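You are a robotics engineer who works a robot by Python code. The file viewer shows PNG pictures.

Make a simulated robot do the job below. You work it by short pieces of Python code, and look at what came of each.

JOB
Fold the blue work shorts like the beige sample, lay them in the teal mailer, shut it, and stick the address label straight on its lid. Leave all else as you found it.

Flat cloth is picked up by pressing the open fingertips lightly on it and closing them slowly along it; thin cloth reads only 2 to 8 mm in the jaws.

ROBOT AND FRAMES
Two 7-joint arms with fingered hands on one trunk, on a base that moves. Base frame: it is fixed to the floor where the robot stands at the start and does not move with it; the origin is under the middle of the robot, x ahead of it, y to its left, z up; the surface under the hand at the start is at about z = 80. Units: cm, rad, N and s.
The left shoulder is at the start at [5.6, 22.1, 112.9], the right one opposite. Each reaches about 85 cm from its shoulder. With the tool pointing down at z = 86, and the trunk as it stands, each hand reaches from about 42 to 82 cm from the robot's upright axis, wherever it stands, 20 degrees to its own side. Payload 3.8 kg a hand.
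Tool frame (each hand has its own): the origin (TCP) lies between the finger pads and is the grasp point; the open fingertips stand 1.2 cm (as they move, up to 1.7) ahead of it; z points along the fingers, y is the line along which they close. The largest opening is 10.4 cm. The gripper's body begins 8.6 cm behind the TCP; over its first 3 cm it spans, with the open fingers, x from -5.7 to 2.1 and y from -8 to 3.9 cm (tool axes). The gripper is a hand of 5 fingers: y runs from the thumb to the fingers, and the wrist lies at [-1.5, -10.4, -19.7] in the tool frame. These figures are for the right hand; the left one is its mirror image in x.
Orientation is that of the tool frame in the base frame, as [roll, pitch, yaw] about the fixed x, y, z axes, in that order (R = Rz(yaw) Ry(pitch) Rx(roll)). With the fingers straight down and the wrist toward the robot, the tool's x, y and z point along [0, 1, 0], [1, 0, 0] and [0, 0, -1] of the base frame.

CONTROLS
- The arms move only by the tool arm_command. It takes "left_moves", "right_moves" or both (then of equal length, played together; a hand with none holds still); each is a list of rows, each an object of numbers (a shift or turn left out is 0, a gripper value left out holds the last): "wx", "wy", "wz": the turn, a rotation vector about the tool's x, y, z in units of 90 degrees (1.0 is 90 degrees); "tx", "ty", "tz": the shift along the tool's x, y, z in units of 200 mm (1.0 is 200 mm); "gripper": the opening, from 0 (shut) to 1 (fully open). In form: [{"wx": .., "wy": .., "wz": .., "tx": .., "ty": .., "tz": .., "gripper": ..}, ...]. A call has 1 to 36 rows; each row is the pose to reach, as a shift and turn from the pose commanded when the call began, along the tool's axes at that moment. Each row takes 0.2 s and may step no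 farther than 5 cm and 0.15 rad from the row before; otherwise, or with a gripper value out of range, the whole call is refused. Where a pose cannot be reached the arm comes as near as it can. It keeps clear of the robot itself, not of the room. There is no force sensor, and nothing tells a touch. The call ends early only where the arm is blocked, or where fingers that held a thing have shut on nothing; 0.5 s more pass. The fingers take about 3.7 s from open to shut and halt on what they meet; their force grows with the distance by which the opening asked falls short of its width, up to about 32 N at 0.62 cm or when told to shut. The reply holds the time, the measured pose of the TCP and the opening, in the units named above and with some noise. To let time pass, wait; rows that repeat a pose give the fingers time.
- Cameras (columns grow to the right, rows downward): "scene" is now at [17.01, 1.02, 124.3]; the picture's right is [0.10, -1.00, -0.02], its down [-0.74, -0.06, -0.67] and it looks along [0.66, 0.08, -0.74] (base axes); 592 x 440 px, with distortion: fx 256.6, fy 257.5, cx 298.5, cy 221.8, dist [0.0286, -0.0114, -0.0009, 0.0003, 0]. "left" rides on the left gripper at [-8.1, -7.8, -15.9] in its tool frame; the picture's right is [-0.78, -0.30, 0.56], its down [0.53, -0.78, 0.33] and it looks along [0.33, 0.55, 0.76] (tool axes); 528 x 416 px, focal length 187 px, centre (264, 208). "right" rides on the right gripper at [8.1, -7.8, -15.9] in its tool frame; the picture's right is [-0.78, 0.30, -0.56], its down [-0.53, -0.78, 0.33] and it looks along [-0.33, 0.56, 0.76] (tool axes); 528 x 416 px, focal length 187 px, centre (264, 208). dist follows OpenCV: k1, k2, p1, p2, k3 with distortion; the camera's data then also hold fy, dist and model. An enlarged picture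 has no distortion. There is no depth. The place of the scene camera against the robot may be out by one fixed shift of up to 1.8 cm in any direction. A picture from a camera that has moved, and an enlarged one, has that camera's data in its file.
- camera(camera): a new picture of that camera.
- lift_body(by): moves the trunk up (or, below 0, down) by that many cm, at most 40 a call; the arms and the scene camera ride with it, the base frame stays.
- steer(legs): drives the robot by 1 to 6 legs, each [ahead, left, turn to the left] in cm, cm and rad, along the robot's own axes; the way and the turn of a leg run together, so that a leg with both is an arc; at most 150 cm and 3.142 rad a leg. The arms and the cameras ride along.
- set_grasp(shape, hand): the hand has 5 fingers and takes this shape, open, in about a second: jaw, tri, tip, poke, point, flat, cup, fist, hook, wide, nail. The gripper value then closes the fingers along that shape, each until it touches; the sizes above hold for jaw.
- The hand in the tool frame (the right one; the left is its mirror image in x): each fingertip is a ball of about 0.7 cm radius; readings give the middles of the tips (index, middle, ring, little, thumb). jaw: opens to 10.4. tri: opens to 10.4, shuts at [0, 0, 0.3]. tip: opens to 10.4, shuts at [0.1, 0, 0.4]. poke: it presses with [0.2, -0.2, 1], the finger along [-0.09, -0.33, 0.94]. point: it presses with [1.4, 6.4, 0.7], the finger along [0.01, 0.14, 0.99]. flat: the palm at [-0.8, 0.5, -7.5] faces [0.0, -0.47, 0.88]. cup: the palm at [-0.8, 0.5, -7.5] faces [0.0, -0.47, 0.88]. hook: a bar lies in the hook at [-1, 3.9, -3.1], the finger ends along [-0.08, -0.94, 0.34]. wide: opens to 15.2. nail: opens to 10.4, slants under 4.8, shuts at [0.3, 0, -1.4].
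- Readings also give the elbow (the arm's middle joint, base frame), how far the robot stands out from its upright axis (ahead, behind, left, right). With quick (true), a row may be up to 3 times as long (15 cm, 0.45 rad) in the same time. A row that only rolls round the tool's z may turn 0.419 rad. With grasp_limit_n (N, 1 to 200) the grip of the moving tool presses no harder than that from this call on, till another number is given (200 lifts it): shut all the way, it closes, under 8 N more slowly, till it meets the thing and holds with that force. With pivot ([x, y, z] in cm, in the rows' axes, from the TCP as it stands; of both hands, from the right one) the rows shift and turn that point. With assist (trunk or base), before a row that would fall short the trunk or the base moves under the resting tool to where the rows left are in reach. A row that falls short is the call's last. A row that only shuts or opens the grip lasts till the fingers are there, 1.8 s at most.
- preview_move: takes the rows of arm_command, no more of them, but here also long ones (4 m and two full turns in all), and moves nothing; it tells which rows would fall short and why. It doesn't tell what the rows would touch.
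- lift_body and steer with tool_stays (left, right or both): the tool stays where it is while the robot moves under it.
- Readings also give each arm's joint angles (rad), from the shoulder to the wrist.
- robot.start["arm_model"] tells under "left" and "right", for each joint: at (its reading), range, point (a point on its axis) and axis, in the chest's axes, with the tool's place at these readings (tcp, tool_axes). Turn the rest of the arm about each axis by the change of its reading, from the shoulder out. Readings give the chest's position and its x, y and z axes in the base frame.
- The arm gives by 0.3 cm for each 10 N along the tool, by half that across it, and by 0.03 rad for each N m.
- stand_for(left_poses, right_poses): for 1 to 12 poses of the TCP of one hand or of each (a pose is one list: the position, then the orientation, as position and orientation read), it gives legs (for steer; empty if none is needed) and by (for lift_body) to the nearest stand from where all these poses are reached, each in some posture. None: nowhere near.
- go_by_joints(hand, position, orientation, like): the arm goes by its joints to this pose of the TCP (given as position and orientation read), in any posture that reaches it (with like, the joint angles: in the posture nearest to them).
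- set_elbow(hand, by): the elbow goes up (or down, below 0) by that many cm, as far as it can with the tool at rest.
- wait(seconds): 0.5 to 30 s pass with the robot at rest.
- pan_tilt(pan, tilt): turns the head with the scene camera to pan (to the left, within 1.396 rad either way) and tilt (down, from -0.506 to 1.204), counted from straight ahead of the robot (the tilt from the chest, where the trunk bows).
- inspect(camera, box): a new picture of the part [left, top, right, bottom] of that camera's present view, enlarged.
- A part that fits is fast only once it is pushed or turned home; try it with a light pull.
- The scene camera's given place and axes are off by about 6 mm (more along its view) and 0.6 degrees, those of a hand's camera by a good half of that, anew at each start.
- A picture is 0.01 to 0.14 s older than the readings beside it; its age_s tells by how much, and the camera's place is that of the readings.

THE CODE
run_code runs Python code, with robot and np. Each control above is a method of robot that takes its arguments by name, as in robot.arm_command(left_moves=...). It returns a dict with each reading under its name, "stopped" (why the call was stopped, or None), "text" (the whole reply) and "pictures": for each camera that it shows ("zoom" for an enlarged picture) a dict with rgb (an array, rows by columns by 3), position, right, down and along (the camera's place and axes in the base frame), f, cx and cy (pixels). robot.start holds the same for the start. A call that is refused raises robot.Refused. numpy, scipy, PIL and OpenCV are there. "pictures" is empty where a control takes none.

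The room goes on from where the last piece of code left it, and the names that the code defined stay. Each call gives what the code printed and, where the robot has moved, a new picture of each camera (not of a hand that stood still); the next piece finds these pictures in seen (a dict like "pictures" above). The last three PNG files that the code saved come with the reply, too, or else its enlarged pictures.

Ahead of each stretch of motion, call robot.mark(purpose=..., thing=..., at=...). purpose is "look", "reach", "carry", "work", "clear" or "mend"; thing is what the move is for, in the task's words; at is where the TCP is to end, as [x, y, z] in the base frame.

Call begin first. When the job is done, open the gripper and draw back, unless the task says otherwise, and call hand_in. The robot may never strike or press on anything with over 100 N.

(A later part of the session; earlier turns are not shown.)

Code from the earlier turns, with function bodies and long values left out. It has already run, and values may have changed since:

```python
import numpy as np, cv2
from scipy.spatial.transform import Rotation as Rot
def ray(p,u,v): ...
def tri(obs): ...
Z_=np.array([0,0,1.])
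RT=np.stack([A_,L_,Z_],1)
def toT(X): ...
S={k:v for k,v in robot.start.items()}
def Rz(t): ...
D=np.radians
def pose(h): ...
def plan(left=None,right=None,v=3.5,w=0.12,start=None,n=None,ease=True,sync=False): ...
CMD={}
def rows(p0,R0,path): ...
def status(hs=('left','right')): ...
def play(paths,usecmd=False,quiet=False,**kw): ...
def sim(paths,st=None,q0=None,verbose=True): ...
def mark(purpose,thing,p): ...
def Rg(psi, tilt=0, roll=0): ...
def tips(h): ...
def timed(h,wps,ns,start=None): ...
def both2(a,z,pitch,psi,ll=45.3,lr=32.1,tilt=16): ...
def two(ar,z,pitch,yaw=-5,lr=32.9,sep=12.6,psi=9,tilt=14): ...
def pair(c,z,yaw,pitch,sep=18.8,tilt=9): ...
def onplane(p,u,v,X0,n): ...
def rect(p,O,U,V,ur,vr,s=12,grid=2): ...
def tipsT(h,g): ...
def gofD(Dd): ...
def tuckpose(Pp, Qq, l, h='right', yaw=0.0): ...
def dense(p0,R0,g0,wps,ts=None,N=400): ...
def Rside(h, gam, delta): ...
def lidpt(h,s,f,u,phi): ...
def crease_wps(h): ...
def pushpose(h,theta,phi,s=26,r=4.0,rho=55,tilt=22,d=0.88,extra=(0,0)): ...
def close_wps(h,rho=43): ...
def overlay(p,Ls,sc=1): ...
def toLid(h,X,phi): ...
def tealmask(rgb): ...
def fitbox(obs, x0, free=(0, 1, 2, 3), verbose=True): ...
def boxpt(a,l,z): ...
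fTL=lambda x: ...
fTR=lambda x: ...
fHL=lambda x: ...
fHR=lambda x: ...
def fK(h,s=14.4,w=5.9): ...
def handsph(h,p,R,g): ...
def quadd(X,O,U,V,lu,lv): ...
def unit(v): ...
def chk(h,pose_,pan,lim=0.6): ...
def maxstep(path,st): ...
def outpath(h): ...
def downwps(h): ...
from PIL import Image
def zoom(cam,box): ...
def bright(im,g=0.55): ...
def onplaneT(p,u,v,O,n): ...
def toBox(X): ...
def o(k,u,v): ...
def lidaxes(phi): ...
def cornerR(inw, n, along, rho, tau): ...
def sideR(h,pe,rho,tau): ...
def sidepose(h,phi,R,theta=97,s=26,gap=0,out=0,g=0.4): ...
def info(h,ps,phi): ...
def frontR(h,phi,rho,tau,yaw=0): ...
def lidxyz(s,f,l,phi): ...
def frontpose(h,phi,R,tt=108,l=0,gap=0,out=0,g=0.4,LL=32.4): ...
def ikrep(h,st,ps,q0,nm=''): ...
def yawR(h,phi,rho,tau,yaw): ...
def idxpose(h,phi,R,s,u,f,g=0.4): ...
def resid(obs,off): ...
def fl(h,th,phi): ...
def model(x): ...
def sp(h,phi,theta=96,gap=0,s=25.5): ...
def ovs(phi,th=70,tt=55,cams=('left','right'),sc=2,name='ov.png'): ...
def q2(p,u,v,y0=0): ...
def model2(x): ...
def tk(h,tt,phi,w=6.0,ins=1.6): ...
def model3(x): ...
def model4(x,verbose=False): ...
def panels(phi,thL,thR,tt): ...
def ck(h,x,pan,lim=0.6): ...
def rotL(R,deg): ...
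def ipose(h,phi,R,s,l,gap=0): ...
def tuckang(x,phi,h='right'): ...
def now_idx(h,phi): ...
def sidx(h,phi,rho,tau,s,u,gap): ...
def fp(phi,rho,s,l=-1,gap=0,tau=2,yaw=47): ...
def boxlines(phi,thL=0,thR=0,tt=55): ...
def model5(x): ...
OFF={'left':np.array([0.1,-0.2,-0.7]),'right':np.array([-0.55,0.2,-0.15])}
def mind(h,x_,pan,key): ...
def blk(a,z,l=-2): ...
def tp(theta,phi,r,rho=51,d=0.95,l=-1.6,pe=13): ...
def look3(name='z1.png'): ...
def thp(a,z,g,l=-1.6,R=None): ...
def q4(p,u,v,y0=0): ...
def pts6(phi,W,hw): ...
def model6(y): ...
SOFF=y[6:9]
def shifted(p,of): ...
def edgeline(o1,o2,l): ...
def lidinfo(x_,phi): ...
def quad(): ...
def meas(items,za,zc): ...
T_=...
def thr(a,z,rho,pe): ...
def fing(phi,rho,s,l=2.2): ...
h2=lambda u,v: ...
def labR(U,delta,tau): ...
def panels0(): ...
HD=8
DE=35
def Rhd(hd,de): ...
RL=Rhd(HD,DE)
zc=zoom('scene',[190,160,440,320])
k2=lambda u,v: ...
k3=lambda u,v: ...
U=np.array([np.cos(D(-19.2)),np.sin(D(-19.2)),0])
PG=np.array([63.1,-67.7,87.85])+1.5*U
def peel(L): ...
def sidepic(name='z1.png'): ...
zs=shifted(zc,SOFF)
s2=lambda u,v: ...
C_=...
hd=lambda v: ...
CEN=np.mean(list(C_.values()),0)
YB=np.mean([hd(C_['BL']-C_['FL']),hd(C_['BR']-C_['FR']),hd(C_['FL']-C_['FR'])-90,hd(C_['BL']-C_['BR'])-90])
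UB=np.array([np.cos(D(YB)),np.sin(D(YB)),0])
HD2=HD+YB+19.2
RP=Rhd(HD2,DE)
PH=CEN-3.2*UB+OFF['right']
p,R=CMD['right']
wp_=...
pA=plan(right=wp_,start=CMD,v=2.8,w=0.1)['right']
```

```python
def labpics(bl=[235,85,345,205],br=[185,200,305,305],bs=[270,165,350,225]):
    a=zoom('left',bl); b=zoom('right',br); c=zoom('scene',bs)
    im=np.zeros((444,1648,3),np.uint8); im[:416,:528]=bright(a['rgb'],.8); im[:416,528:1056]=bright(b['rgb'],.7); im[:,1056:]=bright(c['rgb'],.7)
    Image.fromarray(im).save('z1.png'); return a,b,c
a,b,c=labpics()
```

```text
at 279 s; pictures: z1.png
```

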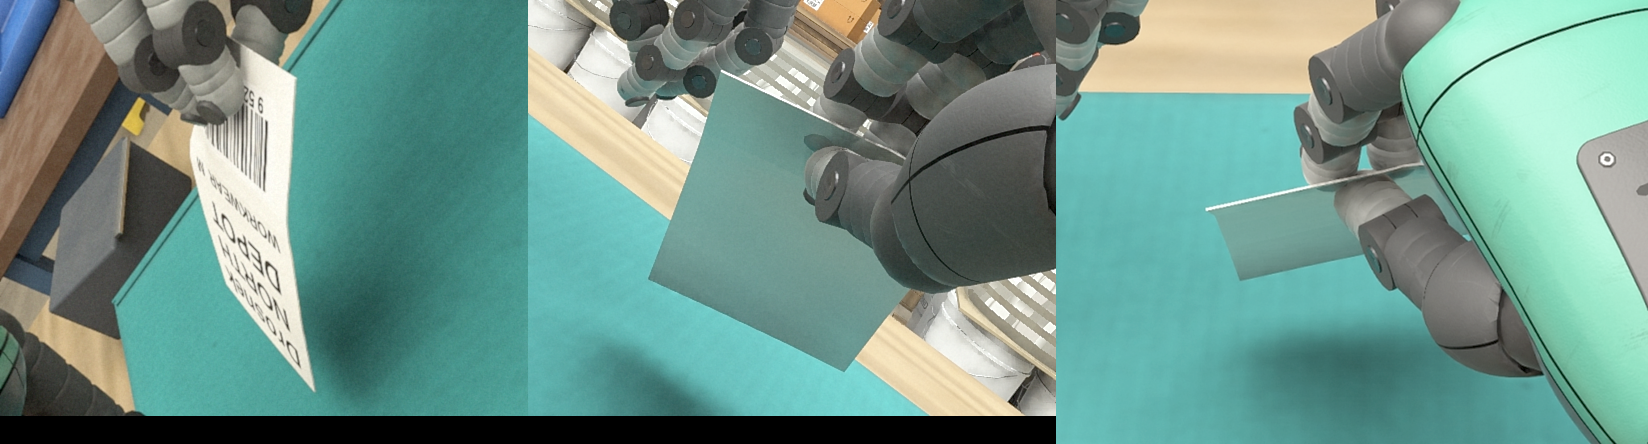

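```python
def pn_(p,u,v):
    d1=np.array(ray(p,*u)[1])@RT; d2=np.array(ray(p,*v)[1])@RT; return unit(np.cross(d1,d2))
def linedir(ls):
    N=np.array([pn_(*l) for l in ls]); w=np.linalg.svd(N)[2][-1]; w=w*np.sign(w[1]); print('  res deg',np.round(np.degrees(N@w),2)); return w
w=linedir([(a,(315,392),(226,290)),(b,(120,278),(317,371)),(c,(184,280),(304,256)),(a,(296,77),(236,42)),(b,(193,70),(380,160)),(c,(150,209),(362,163))])
print('width dir',np.round(w,3),'heading',hd(w)-90,'rise',np.degrees(np.arcsin(w[2])))
RO2=Rz(D(20))@np.array([0.17,0.5,0.35]); LO=np.array([1.0,-0.3,-0.8])
for k,u,v in(('NL',(296,77),(193,70)),('FL',(315,392),(120,278)),('FR',(226,290),(317,371))):
    X,e=tri([(shifted(a,LO),*u),(shifted(b,RO2),*v)]); T_[k]=toT(X); print(k,np.round(T_[k],2),e)
print(np.linalg.norm(T_['FL']-T_['FR']),np.linalg.norm(T_['FL']-T_['NL']),unit(T_['FL']-T_['FR']))
for k,u in(('kink',(287,222)),):
    X=onplaneT(shifted(a,LO),*u,T_['FL'],w); print(k,np.round(X,2))
```

```text
res deg [-0.37 -0.03  0.91 -0.16 -0.58  0.01]
width dir [-0.206  0.969 -0.134] heading 12.00305846909049 rise -7.700047294258683
NL [ 48.24 -36.99  97.64] [0.06, 0.06]
FL [ 56.08 -36.71  89.25] [0.02, 0.02]
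FR [ 57.72 -44.05  90.22] [0.01, 0.01]
7.583277655473255 11.48634406588972 [-0.21626532  0.96791919 -0.12791303]
kink [ 51.27 -36.91  95.2 ]
at 279 s; pictures: none, as the robot has not moved
```

```python
VB=np.cross(Z_,UB); ZL=86.9
def qrot(w,t):
    ax=np.cross(w,t); return Rot.from_rotvec(unit(ax)*np.arcsin(np.linalg.norm(ax))).as_matrix()
wm=unit(w+unit(T_['FL']-T_['FR'])); Q=qrot(wm,VB)
p,R=pose('right'); Fm=(T_['FL']+T_['FR'])/2; rel=Q@(Fm-p); print('far edge from TCP',np.round(rel,2))
RP2=Q@CMD['right'][1]
FAR=CEN+5.7*UB+OFF['right']; FAR[2]=ZL
PH2=FAR+[0,0,1.0]-rel; print(PH2, ck('right',(PH2,RP2,0),panels0(),3))
pA=timed('right',[(PH2,RP2,0.0)],[5])
mark('carry','address label, square over the lid',PH2)
r=play({'right':pA},usecmd=True)
a,b,c=labpics()
```

```text
far edge from TCP [ 6.75 -0.22 -7.88]
[ 52.38161333 -39.99957358  95.77999637] []
right [ 52.29 -40.07  95.91] w=0.0 err=[-0.09 -0.07  0.13] rot=[ 0.001  0.002 -0.002] q [0.468, 0.244, -0.757, 1.974, -0.618, -0.609, 1.031]
at 281 s; pictures: scene, right, z1.png
```

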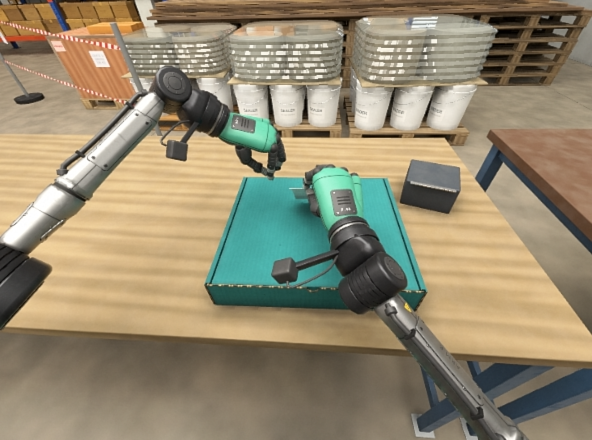

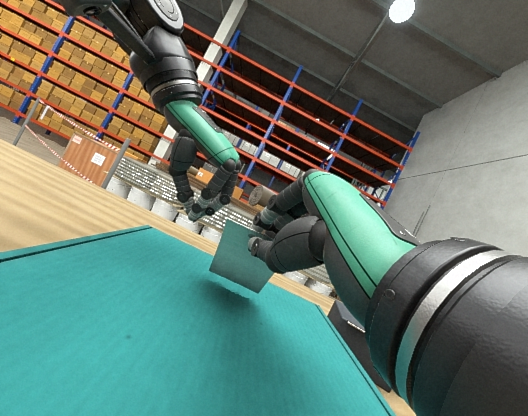

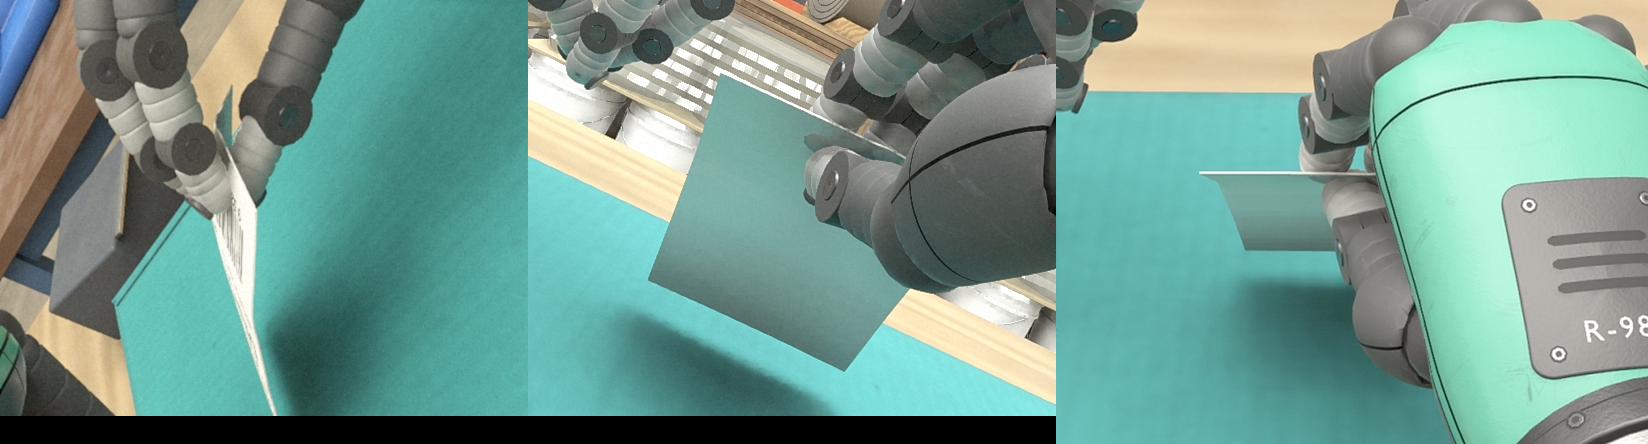

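```python
w=linedir([(b,(120,279),(317,371)),(c,(189,249.5),(277,250.5)),(a,(257,209),(231,85)),(b,(193,73),(380,161)),(c,(143,172),(318,173.5))])
print('width dir',np.round(w,3),'heading',hd(w)-90,'box',YB,'rise',np.degrees(np.arcsin(w[2])))
def rotV(R,deg): return Rot.from_rotvec(VB*D(deg)).as_matrix()@R
def lay(hh,dd,pitch): 
    return (np.array([*(FAR-dd*UB-(rel@VB)*VB)[:2],ZL+hh]),rotV(RP2,pitch),0.0)
Lc=np.linalg.norm(rel[[0,2]]); print(Lc)
wp_=[lay(7.7,6.8,0),lay(6.0,np.sqrt(Lc**2-36)-0.1,1),lay(4.0,np.sqrt(Lc**2-16)-0.25,5),lay(2.4,np.sqrt(Lc**2-5.8)-0.35,11)]
pA=timed('right',wp_,[2,3,3,3])
for x_ in pA: print(np.round(x_[0],1),np.round(np.degrees(np.arcsin(-x_[1][2,2]))),ck('right',x_,panels0(),1.6))
print(robot.preview_move(right_moves=rows(*CMD['right'],pA))['text'][:30])
```

```text
res deg [ 0.09 -2.61  3.47  1.69 -2.27]
width dir [ 0.136  0.989 -0.065] heading -7.853149793174282 box 0.9508483588389199 rise -3.7355506755551553
10.375328549122543
[ 52.4 -40.   95.2] 32.0 []
[ 52.3 -40.   94.6] 32.0 []
[ 52. -40.  94.] 32.0 []
[ 51.3 -40.   93.5] 33.0 []
[ 50.8 -40.   92.9] 33.0 []
[ 50.4 -40.   92.2] 34.0 []
[ 50.1 -40.   91.5] 35.0 []
[ 49.8 -40.   90.9] 37.0 []
[ 49.6 -40.   90.3] 38.0 [('lid', 'thumb2', 1.42)]
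[ 49.5 -40.   89.8] 40.0 [('lid', 'thumb2', 1.1)]
[ 49.4 -40.   89.3] 42.0 [('lid', 'thumb2', 0.81)]
every row is in reach
right fi
at 281 s; pictures: scene
```

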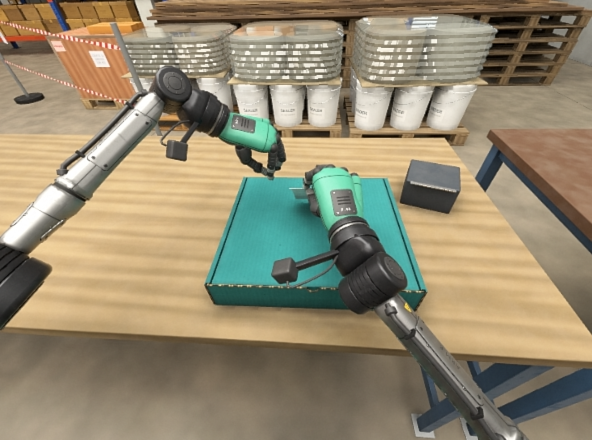

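```python
a2=zoom('left',[250,110,340,235]); c2=zoom('scene',[280,175,330,212])
im=np.zeros((444,1120,3),np.uint8); im[:416,:528]=a2['rgb']; im[:,528:]=bright(c2['rgb'],.7)
Image.fromarray(im).resize((1680,666),Image.LANCZOS).save('z1.png')
```

```text
at 281 s; pictures: z1.png
```

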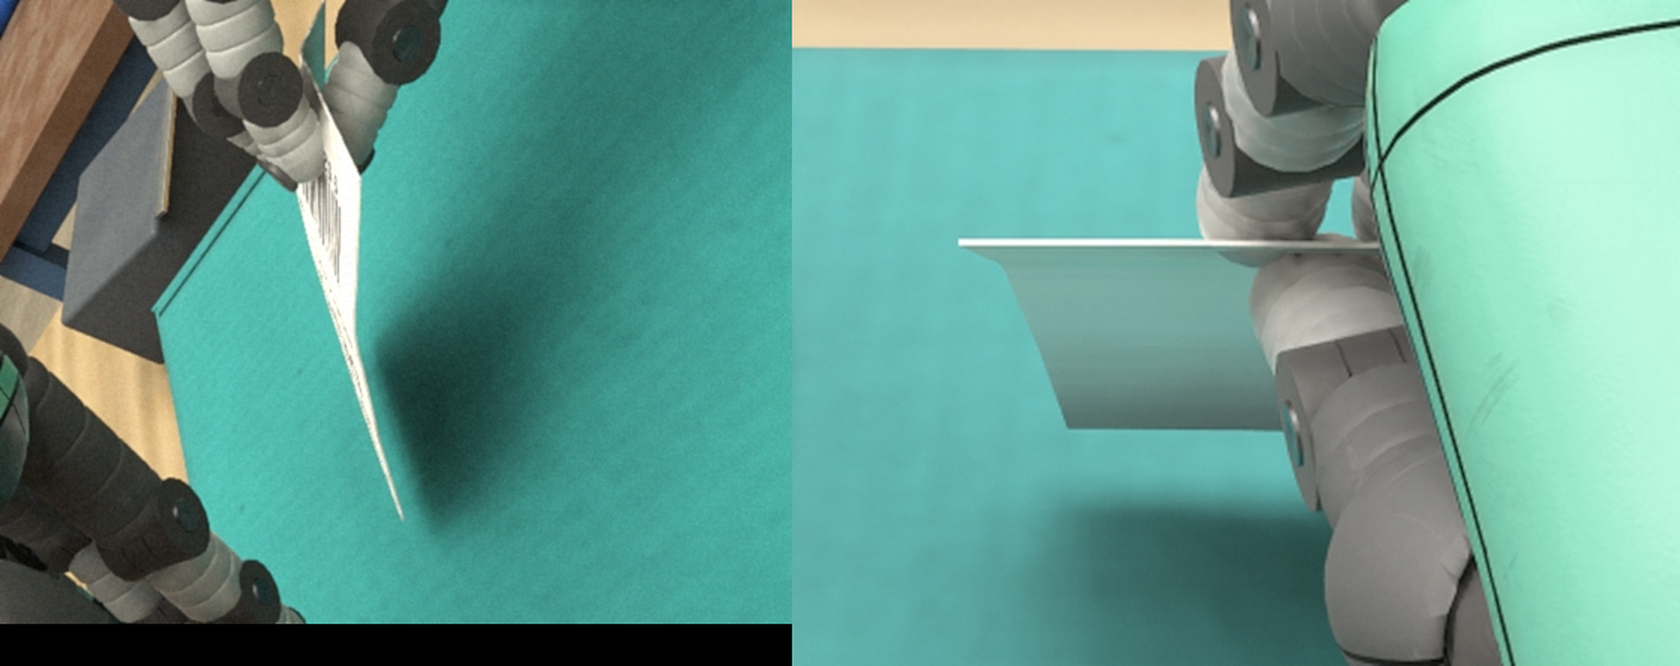

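```python
f15=lambda u,v,u0=0:((u-u0+0.5)/1.5-0.5,(v+0.5)/1.5-0.5)
w=linedir([(b,(120,279),(317,371)),(c2,f15(1068,428,792),f15(1280,431,792)),(a2,f15(403,521),f15(344,358)),(a2,f15(361,178),f15(305,60)),(b,(193,73),(380,161)),(c2,f15(959,241,792),f15(1378,244,792))])
print('width dir',np.round(w,3),'heading',hd(w)-90,'box',YB,'rise',np.degrees(np.arcsin(w[2])))
print('box rear edge in scene',hd(onplaneT(c2,*f15(795,47,792),np.array([0,0,86.5]),Z_)-onplaneT(c2,*f15(1225,50,792),np.array([0,0,86.5]),Z_))-90)
X,e=tri([(shifted(a2,LO),*f15(403,521)),(shifted(b,RO2),120,279)]); print(toT(X),e)
```

```text
res deg [ 0.32  0.17  0.14 -0.31 -0.34 -0.05]
width dir [-0.001  1.    -0.014] heading 0.06429953240082398 box 0.9508483588389199 rise -0.8132584995762859
box rear edge in scene 1.0477972057842635
[ 59.08 -36.58  88.03] [0.01, 0.01]
at 281 s; pictures: none, as the robot has not moved
```

```python
Q2=qrot(w,VB); RP2=Q2@RP2; rel=Q2@rel
wp_=[lay(7.7,6.8,0),lay(6.0,np.sqrt(Lc**2-36)-0.1,1),lay(4.0,np.sqrt(Lc**2-16)-0.25,5),lay(2.4,np.sqrt(Lc**2-5.8)-0.35,12)]
pA=timed('right',wp_,[2,3,3,3])
print([ck('right',x_,panels0(),0.9) for x_ in pA[-3:]])
mark('carry','address label, lay it on the lid',pA[-1][0])
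r=play({'right':pA},usecmd=True)
a,b,c=labpics([250,110,400,240],[175,190,315,305],[265,175,365,250])
```

```text
[[], [], [('lid', 'thumb1', 0.89)]]
right [ 49.3  -40.28  89.38] w=0.0 err=[-0.08 -0.01  0.08] rot=[-0.001 -0.005  0.001] q [0.407, 0.314, -0.796, 2.009, -0.471, -0.703, 1.018]
at 284 s; pictures: scene, right, z1.png
```

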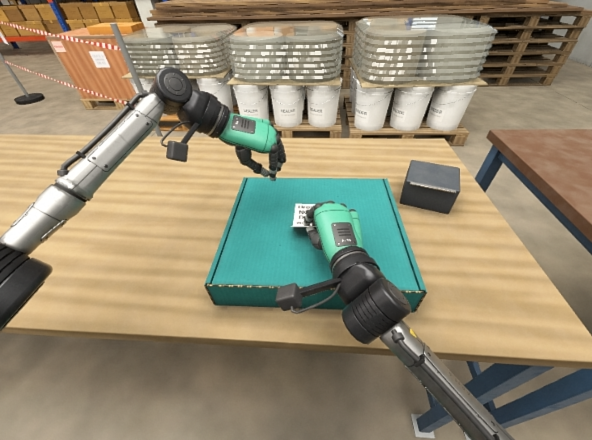

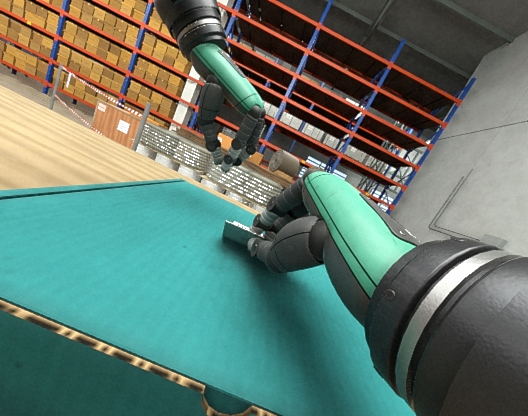

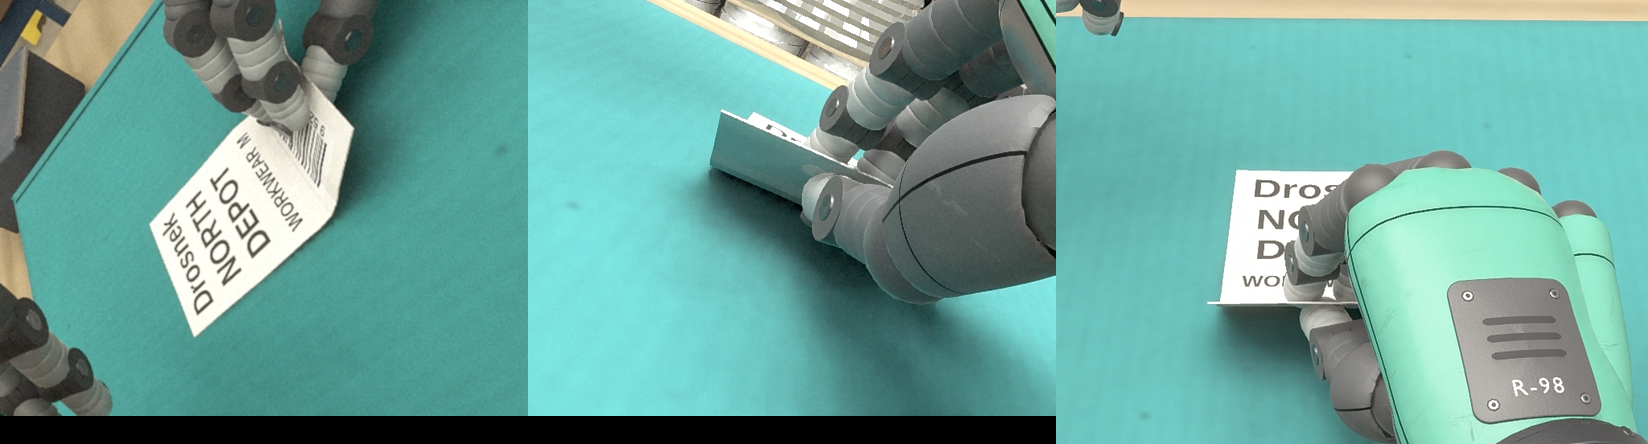

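```python
zL=86.9-0.7
O_=np.array([0,0,zL]); q={k:onplaneT(a,*uv,O_,Z_) for k,uv in(('FL',(195,336)),('FR',(150,223)),('ML',(334,215)),('MR',(232,130)))}
print({k:np.round(v,2) for k,v in q.items()},hd(q['FL']-q['FR'])-90,hd(q['FL']-q['ML']),hd(q['FR']-q['MR']))
print('lid right edge',hd(onplaneT(a,20,197,O_,Z_)-onplaneT(a,160,22,O_,Z_)))
O2=np.array([0,0,86.75]); cs=shifted(c,SOFF)
print('scene: far edge',hd(onplaneT(cs,181,170,O2,Z_)-onplaneT(cs,294,171.5,O2,Z_))-90,'left edge',hd(onplaneT(cs,181,170,O2,Z_)-onplaneT(cs,165,298,O2,Z_)),'rear',hd(onplaneT(cs,2,17,O2,Z_)-onplaneT(cs,590,20,O2,Z_))-90,onplaneT(cs,181,170,O2,Z_))
LC=(q['FL']+q['FR'])/2; print(LC,S['left_fingertips'])
RW2=Rz(D(YB))@Rg(-90,4,-4)
tl=np.array([np.array(t) for t in S['left_fingertips']])
def lpress(a_,z): # a_: distance of the middle between index and middle tips from the label's far edge; z: lowest tip's underside
    X=tl@RW2.T; mid=(X[0]+X[1])/2; p=LC-a_*UB-mid; p[2]=z+0.72-X[:,2].min(); return (p,RW2,0.0)
p,R=CMD['left']
wp_=[(lpress(2.2,zL+4.5)[0]+[0.5,2.5,0],RW2,0.0),lpress(2.2,zL+2.2),lpress(2.2,zL+0.9)]
pA=plan(left=wp_,start=CMD,v=2.5,w=0.08)['left']; print(len(pA),np.round(pA[-1][0],2),np.round(tl@RW2.T,2))
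q_,log=sim({'left':pA,'right':[CMD['right']+(0.0,)]*len(pA)})
def hgap(xl,xr):
    n1,X1,r1=handsph('left',*xl); n2,X2,r2=handsph('right',*xr); d=np.linalg.norm(X1[:,None]-X2[None],axis=2)-r1[:,None]-r2[None]; i,j=np.unravel_index(d.argmin(),d.shape); return round(float(d.min()),2),n1[i],n2[j]
print(hgap(lpress(2.2,zL),CMD['right']+(0.0,)))
print(robot.preview_move(left_moves=rows(*CMD['left'],pA+[lpress(2.2,zL-0.3)]))['text'][:300])
```

```text
{'FL': array([ 59.67, -36.8 ,  86.2 ]), 'FR': array([ 59.78, -44.47,  86.2 ]), 'ML': array([ 51.99, -37.01,  86.2 ]), 'MR': array([ 53.64, -44.83,  86.2 ])} 0.8127503219028824 1.6335460683512308 3.3109710948977145
lid right edge -3.590260550887972
scene: far edge 0.9935894621180665 left edge -0.1761732866911503 rear 1.2676314211691846 [ 59.79060438 -36.12449622  86.75      ]
[ 59.72708825 -40.63329234  86.2       ] [[-0.67, 0.36, 0.51], [1.1, 0.37, 0.38], [2.81, 0.44, 0.0], [4.23, 0.48, -1.19], [0.19, -1.33, -0.07]]
8 [ 57.28 -40.28  88.35] [[-0.63 -0.41 -0.53]
 [ 1.13 -0.37 -0.28]
 [ 2.81 -0.38  0.23]
 [ 4.14 -0.31  1.51]
 [ 0.16  1.34 -0.01]]
worst {'left': 0.01, 'right': 0.01} margin {'left': 0.6, 'right': 0.52} clear -0.1 elbow z {'left': 102, 'right': 86} {'left': [1.25, 0.39, -0.84, 1.12, 1.47, -1.34, -1.0], 'right': [0.42, 0.31, -0.79, 2.0, -0.46, -0.7, 1.01]}
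(4.45, 'index1', 'ring0')
every row is in reach
left fingertips at the last pose, as now bent (base frame): [[67.6, -17.1, 86.7], [69.2, -16.3, 86.9], [70.7, -15.7, 87.4], [72.0, -15.2, 88.7], [67.7, -15.2, 87.2]]
at 284 s; pictures: scene
```

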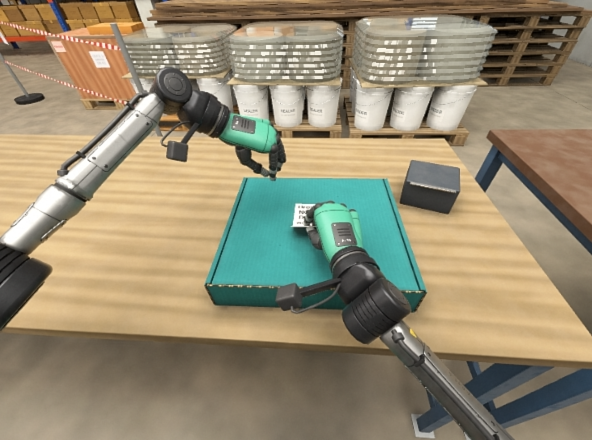

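```python
mark('work','address label, press its far end on the lid',lpress(2.2,zL)[0])
play({'left':pA},usecmd=True)
e0=pose('left')[0][2]-CMD['left'][0][2]
for i in range(7):
    play({'left':[(CMD['left'][0]-[0,0,0.3],RW2,0.0)]},usecmd=True)
    if pose('left')[0][2]-CMD['left'][0][2]-min(e0,0.12)>0.12: break
print(S['left_fingertips'])
a,b,c=labpics([200,150,400,310],[175,170,315,285],[265,165,365,240])
```

```text
left [ 57.12 -40.28  88.38] w=0.4 err=[-0.15  0.    0.03] rot=[ 0.002 -0.002 -0.   ] q [1.225, 0.394, -0.822, 1.155, 1.461, -1.344, -0.986]
left [ 57.17 -40.27  88.11] w=0.15 err=[-0.11  0.01  0.06] rot=[ 0.002 -0.002 -0.   ] q [1.222, 0.394, -0.822, 1.152, 1.459, -1.34, -0.991]
left [ 57.19 -40.25  87.89] w=0.04 err=[-0.09  0.03  0.14] rot=[ 0.002 -0.002 -0.   ] q [1.218, 0.393, -0.822, 1.148, 1.457, -1.337, -0.997]
left [ 57.16 -40.33  87.83] w=0.21 err=[-0.12 -0.05  0.38] rot=[-0.002 -0.001 -0.003] q [1.216, 0.391, -0.822, 1.145, 1.459, -1.335, -1.0]
[[-0.37, -0.15, 0.26], [1.07, 0.08, 0.34], [2.81, 0.44, 0.0], [4.23, 0.48, -1.19], [0.41, -0.4, -0.27]]
at 288 s; pictures: scene, left, z1.png
```

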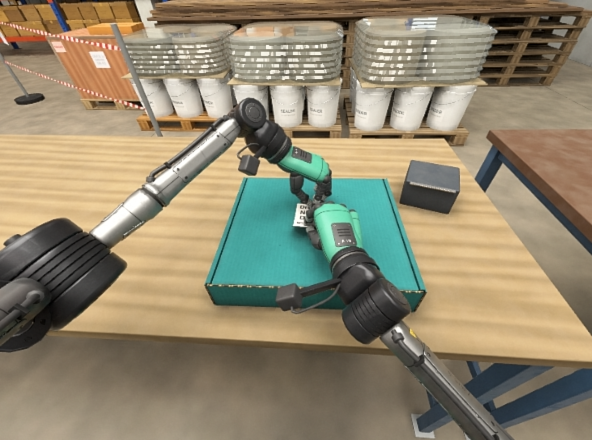

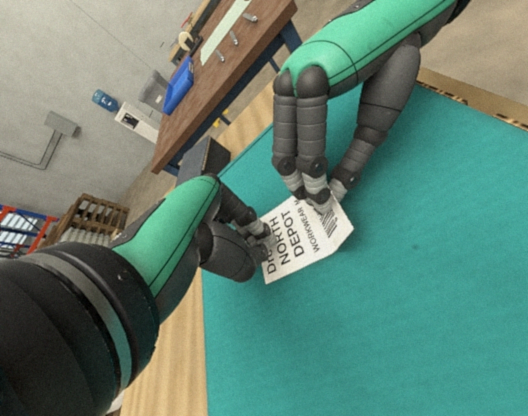

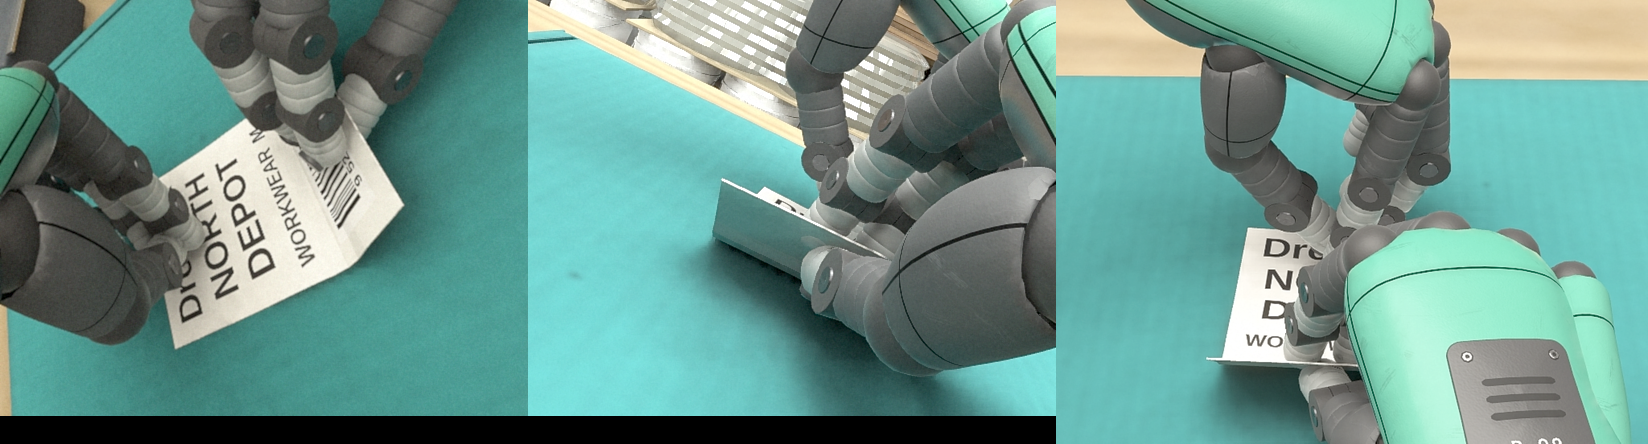

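```python
p,R=CMD['right']
pA=timed('right',[(p+[0,0,0.45],R,0.2),(p+[0,0,0.55]-0.3*UB,R,0.2),(p+[0,0,0.8]-3.5*UB,R,0.22)],[3,1,4])
print([ck('right',x_,panels0(),0.6) for x_ in pA])
mark('clear','address label, let go',pA[-1][0])
r=play({'right':pA},usecmd=True,grasp_limit_n=200)
a,b,c=labpics([230,150,430,310],[175,170,315,285],[265,175,365,250])
```

```text
[[], [], [], [], [], [], [], []]
right [ 45.75 -40.3   90.2 ] w=2.24 err=[-0.14  0.02  0.1 ] rot=[-0.001 -0.005  0.001] q [0.323, 0.342, -0.806, 2.133, -0.508, -0.754, 1.0]
at 290 s; pictures: scene, right, z1.png
```

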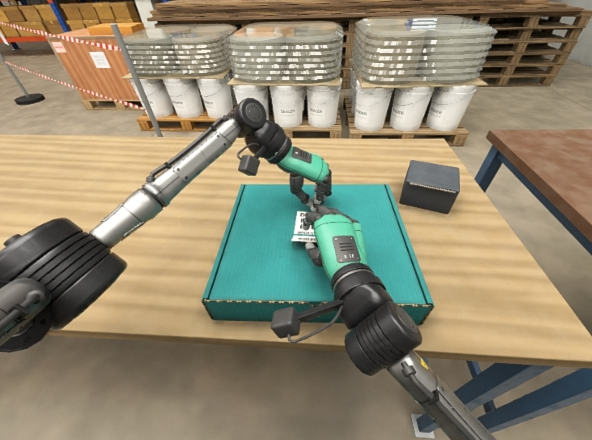

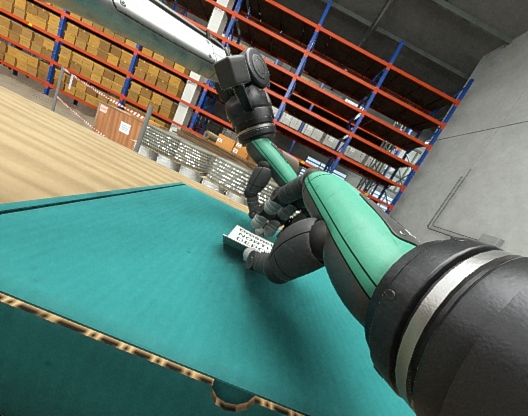

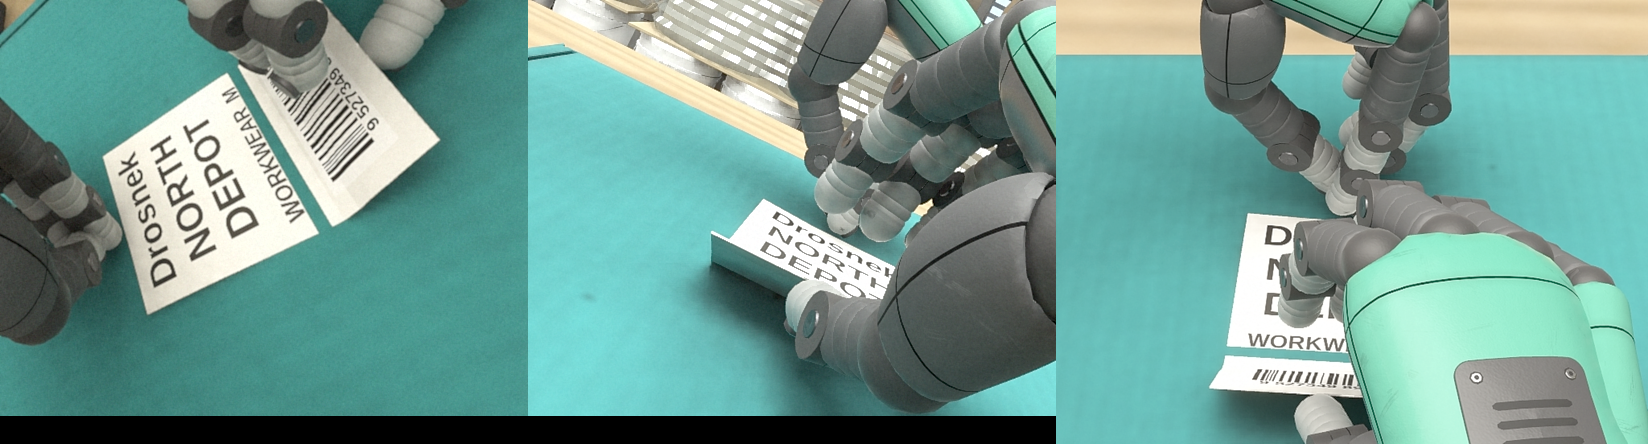

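```python
status(); print(S['right_fingertips'],S['left_fingertips'])
a=zoom('left',[300,140,410,245]); b=zoom('right',[210,215,290,278]); c=zoom('scene',[285,215,345,260])
im=np.zeros((860,1120,3),np.uint8); im[:416,:528]=bright(a['rgb'],.8); im[:416,528:1056]=bright(b['rgb'],.6); im[416:,:592]=bright(c['rgb'],.7)
Image.fromarray(im).resize((1680,1290),Image.LANCZOS).save('z1.png')
```

```text
left [ 57.15 -40.34  87.78] w=0.13 err=[-0.12 -0.06  0.33] rot=[-0.002 -0.001 -0.003] q [1.216, 0.391, -0.822, 1.145, 1.459, -1.333, -1.0]
right [ 45.75 -40.3   90.2 ] w=2.24 err=[-0.14  0.02  0.1 ] rot=[-0.001 -0.005  0.001] q [0.323, 0.342, -0.806, 2.133, -0.508, -0.754, 1.0]
[[0.55, 1.94, 0.45], [-1.17, 1.88, 0.42], [-2.83, 1.84, 0.05], [-4.26, 2.04, -1.22], [-0.03, -1.84, 0.3]] [[-0.29, 0.02, 0.31], [1.16, 0.06, 0.28], [2.81, 0.44, 0.0], [4.23, 0.48, -1.19], [0.36, -0.28, -0.28]]
at 290 s; pictures: z1.png
```

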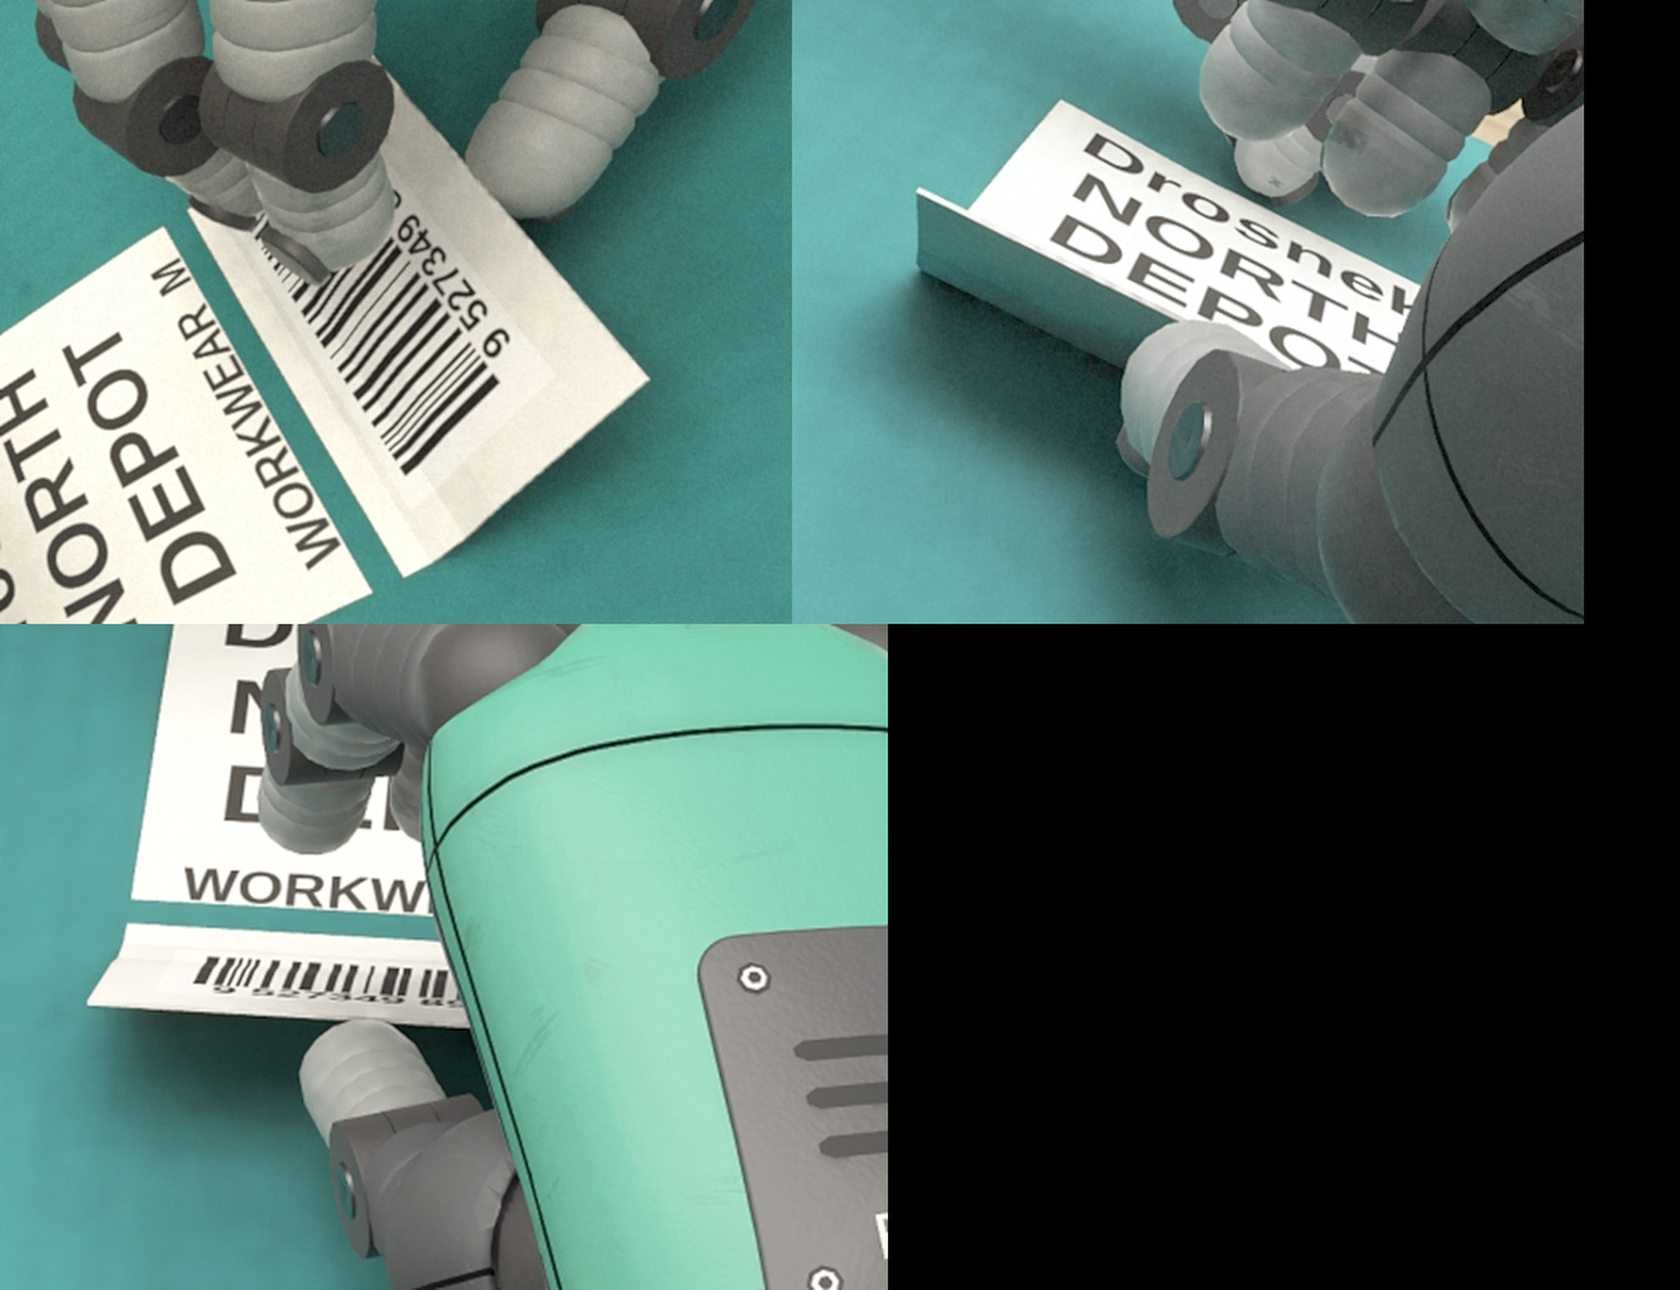

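```python
pn3=robot.camera(camera='scene')['pictures']['scene']
zc3=zoom('scene',[190,165,440,330]); Image.fromarray(bright(zc3['rgb'],.7)).resize((1184,888)).save('z2.png')
g15=lambda p,u,v,u0=0,v0=0:(p,(u-u0+0.5)/1.5-0.5,(v-v0+0.5)/1.5-0.5)
OL=np.array([0,0,86.4])
for k,uv in(('farL',(372,593)),('farR',(163,228)),('stripL',(404,576)),('stripR',(188,210)),('kinkL',(440,555))):
    print(k,np.round(onplaneT(*g15(a,*uv),OL,Z_),2))
for k,uv in(('farL',(131,899)),('stripL',(126,924)),('kinkL',(119,955))):
    print('scene',k,np.round(onplaneT(*g15(shifted(c,SOFF),*uv,0,624),np.array([0,0,86.7]),Z_),2))
for k,u,v in(('NL',(649,379),(918,188)),('kinkL',(440,555),(917,265)),('thumb',(528,157),(1195,392))):
    X,e=tri([g15(shifted(a,LO),*u),g15(shifted(b,RO2),*v,792)]); print(k,np.round(toT(X),2),e)
pR_,RR=pose('right'); print('thumb told',pR_+RR@np.array(S['right_fingertips'][4]))
```

```text
farL [ 50.02 -37.11  86.4 ]
farR [ 49.87 -44.49  86.4 ]
stripL [ 49.54 -37.11  86.4 ]
stripR [ 49.35 -44.49  86.4 ]
kinkL [ 49.01 -37.14  86.4 ]
scene farL [ 50.11 -36.52  86.7 ]
scene stripL [ 49.62 -36.49  86.7 ]
scene kinkL [ 49.02 -36.44  86.7 ]
NL [ 45.04 -36.85  89.2 ] [0.05, 0.05]
kinkL [ 48.03 -36.91  87.07] [0.03, 0.03]
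thumb [ 44.33 -40.24  88.88] [0.02, 0.02]
thumb told [ 44.66818104 -40.33659974  88.67932898]
at 290 s; pictures: z2.png
```

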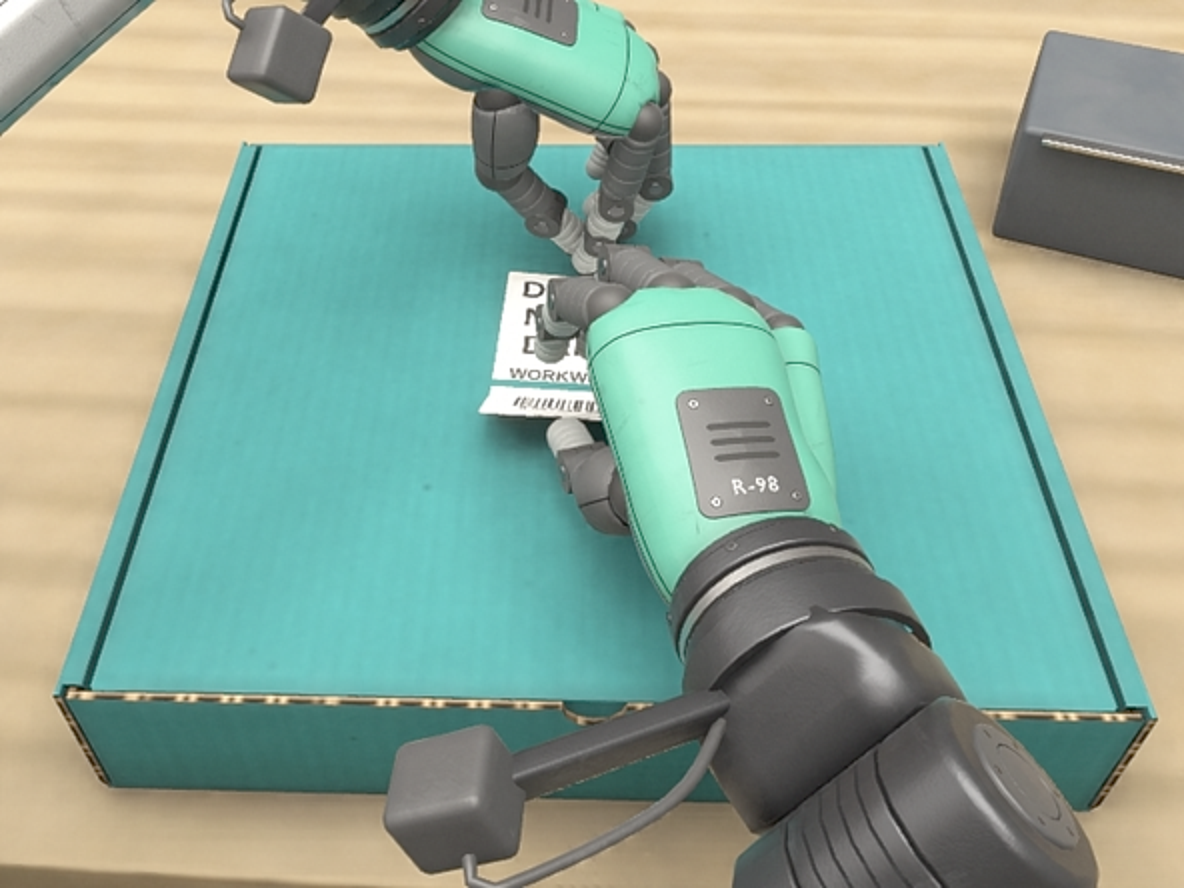

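```python
p,R=CMD['right']
mark('mend','address label, close the gap',p+0.55*UB)
r=play({'right':timed('right',[(p+0.55*UB,R,0.22)],[3])},usecmd=True); status(['left'])
def close3():
    a=zoom('left',[300,140,410,245]); b=zoom('right',[210,215,290,278]); c=zoom('scene',[285,210,345,255])
    im=np.zeros((444,1648,3),np.uint8); im[:416,:528]=bright(a['rgb'],.8); im[:416,528:1056]=bright(b['rgb'],.6); im[:,1056:]=bright(c['rgb'],.7)
    Image.fromarray(im).save('z1.png'); return a,b,c
a,b,c=close3()
```

```text
right [ 46.35 -40.33  90.21] w=2.22 err=[-0.09 -0.02  0.11] rot=[-0.001 -0.005  0.001] q [0.339, 0.337, -0.801, 2.115, -0.494, -0.749, 0.997]
left [ 57.16 -40.26  87.71] w=0.19 err=[-0.11  0.02  0.26] rot=[-0.001 -0.003 -0.001] q [1.216, 0.391, -0.822, 1.145, 1.457, -1.333, -1.0]
at 291 s; pictures: scene, right, z1.png
```

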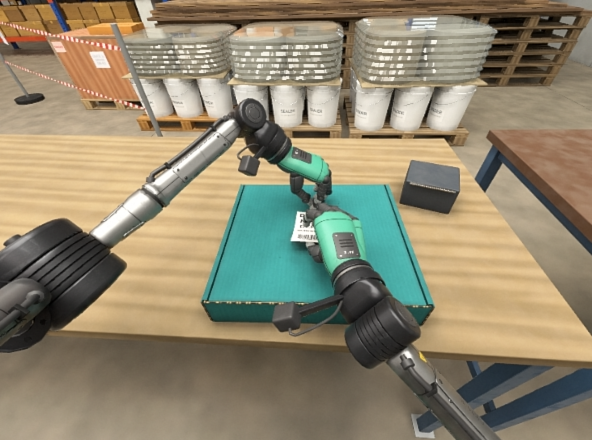

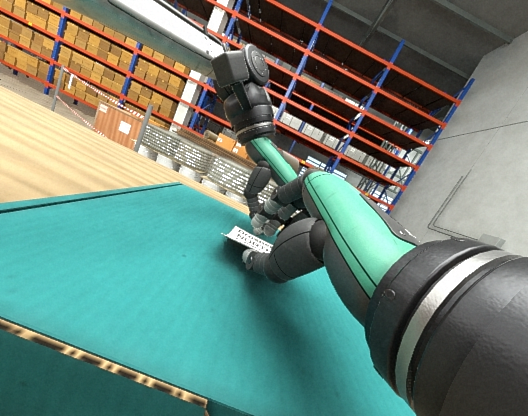

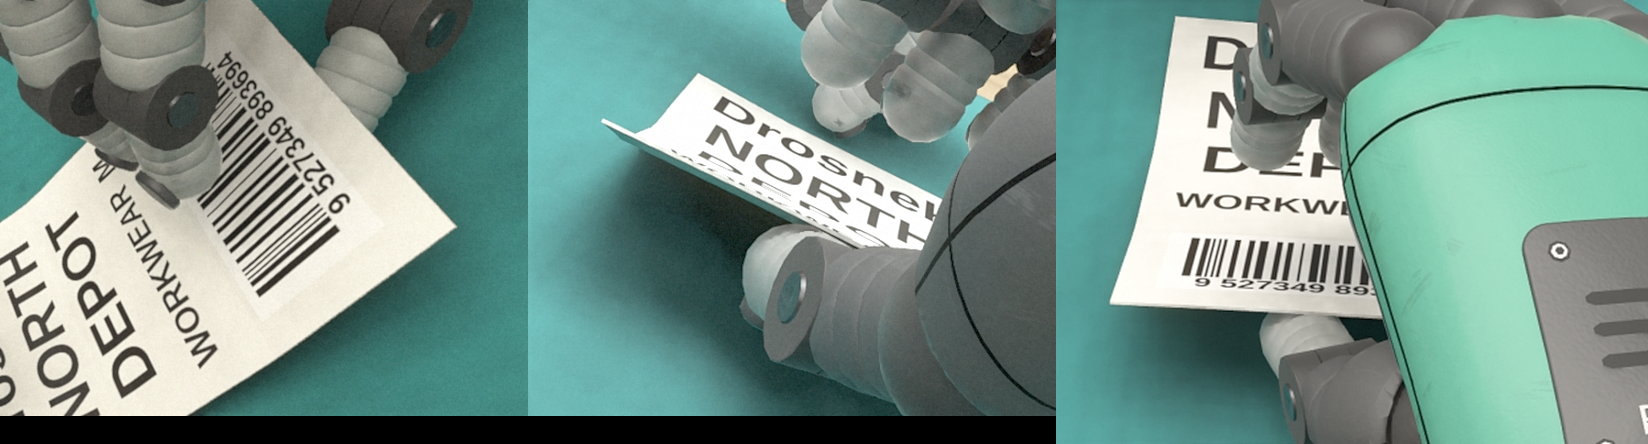

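```python
p,R=CMD['right']
mark('clear','address label, thumb out from under it',p-4*UB)
r=play({'right':timed('right',[(p-1.0*UB-[0,0,0.3],R,0.22)],[4])},usecmd=True); status(['left'])
a,b,c=close3()
```

```text
right [ 45.33 -40.35  89.93] w=2.22 err=[-0.11 -0.02  0.13] rot=[-0.001 -0.003  0.001] q [0.305, 0.346, -0.805, 2.142, -0.52, -0.747, 1.002]
left [ 57.16 -40.26  87.77] w=0.29 err=[-0.11  0.02  0.32] rot=[-0.001 -0.003 -0.001] q [1.215, 0.393, -0.822, 1.147, 1.457, -1.333, -1.0]
at 293 s; pictures: scene, right, z1.png
```

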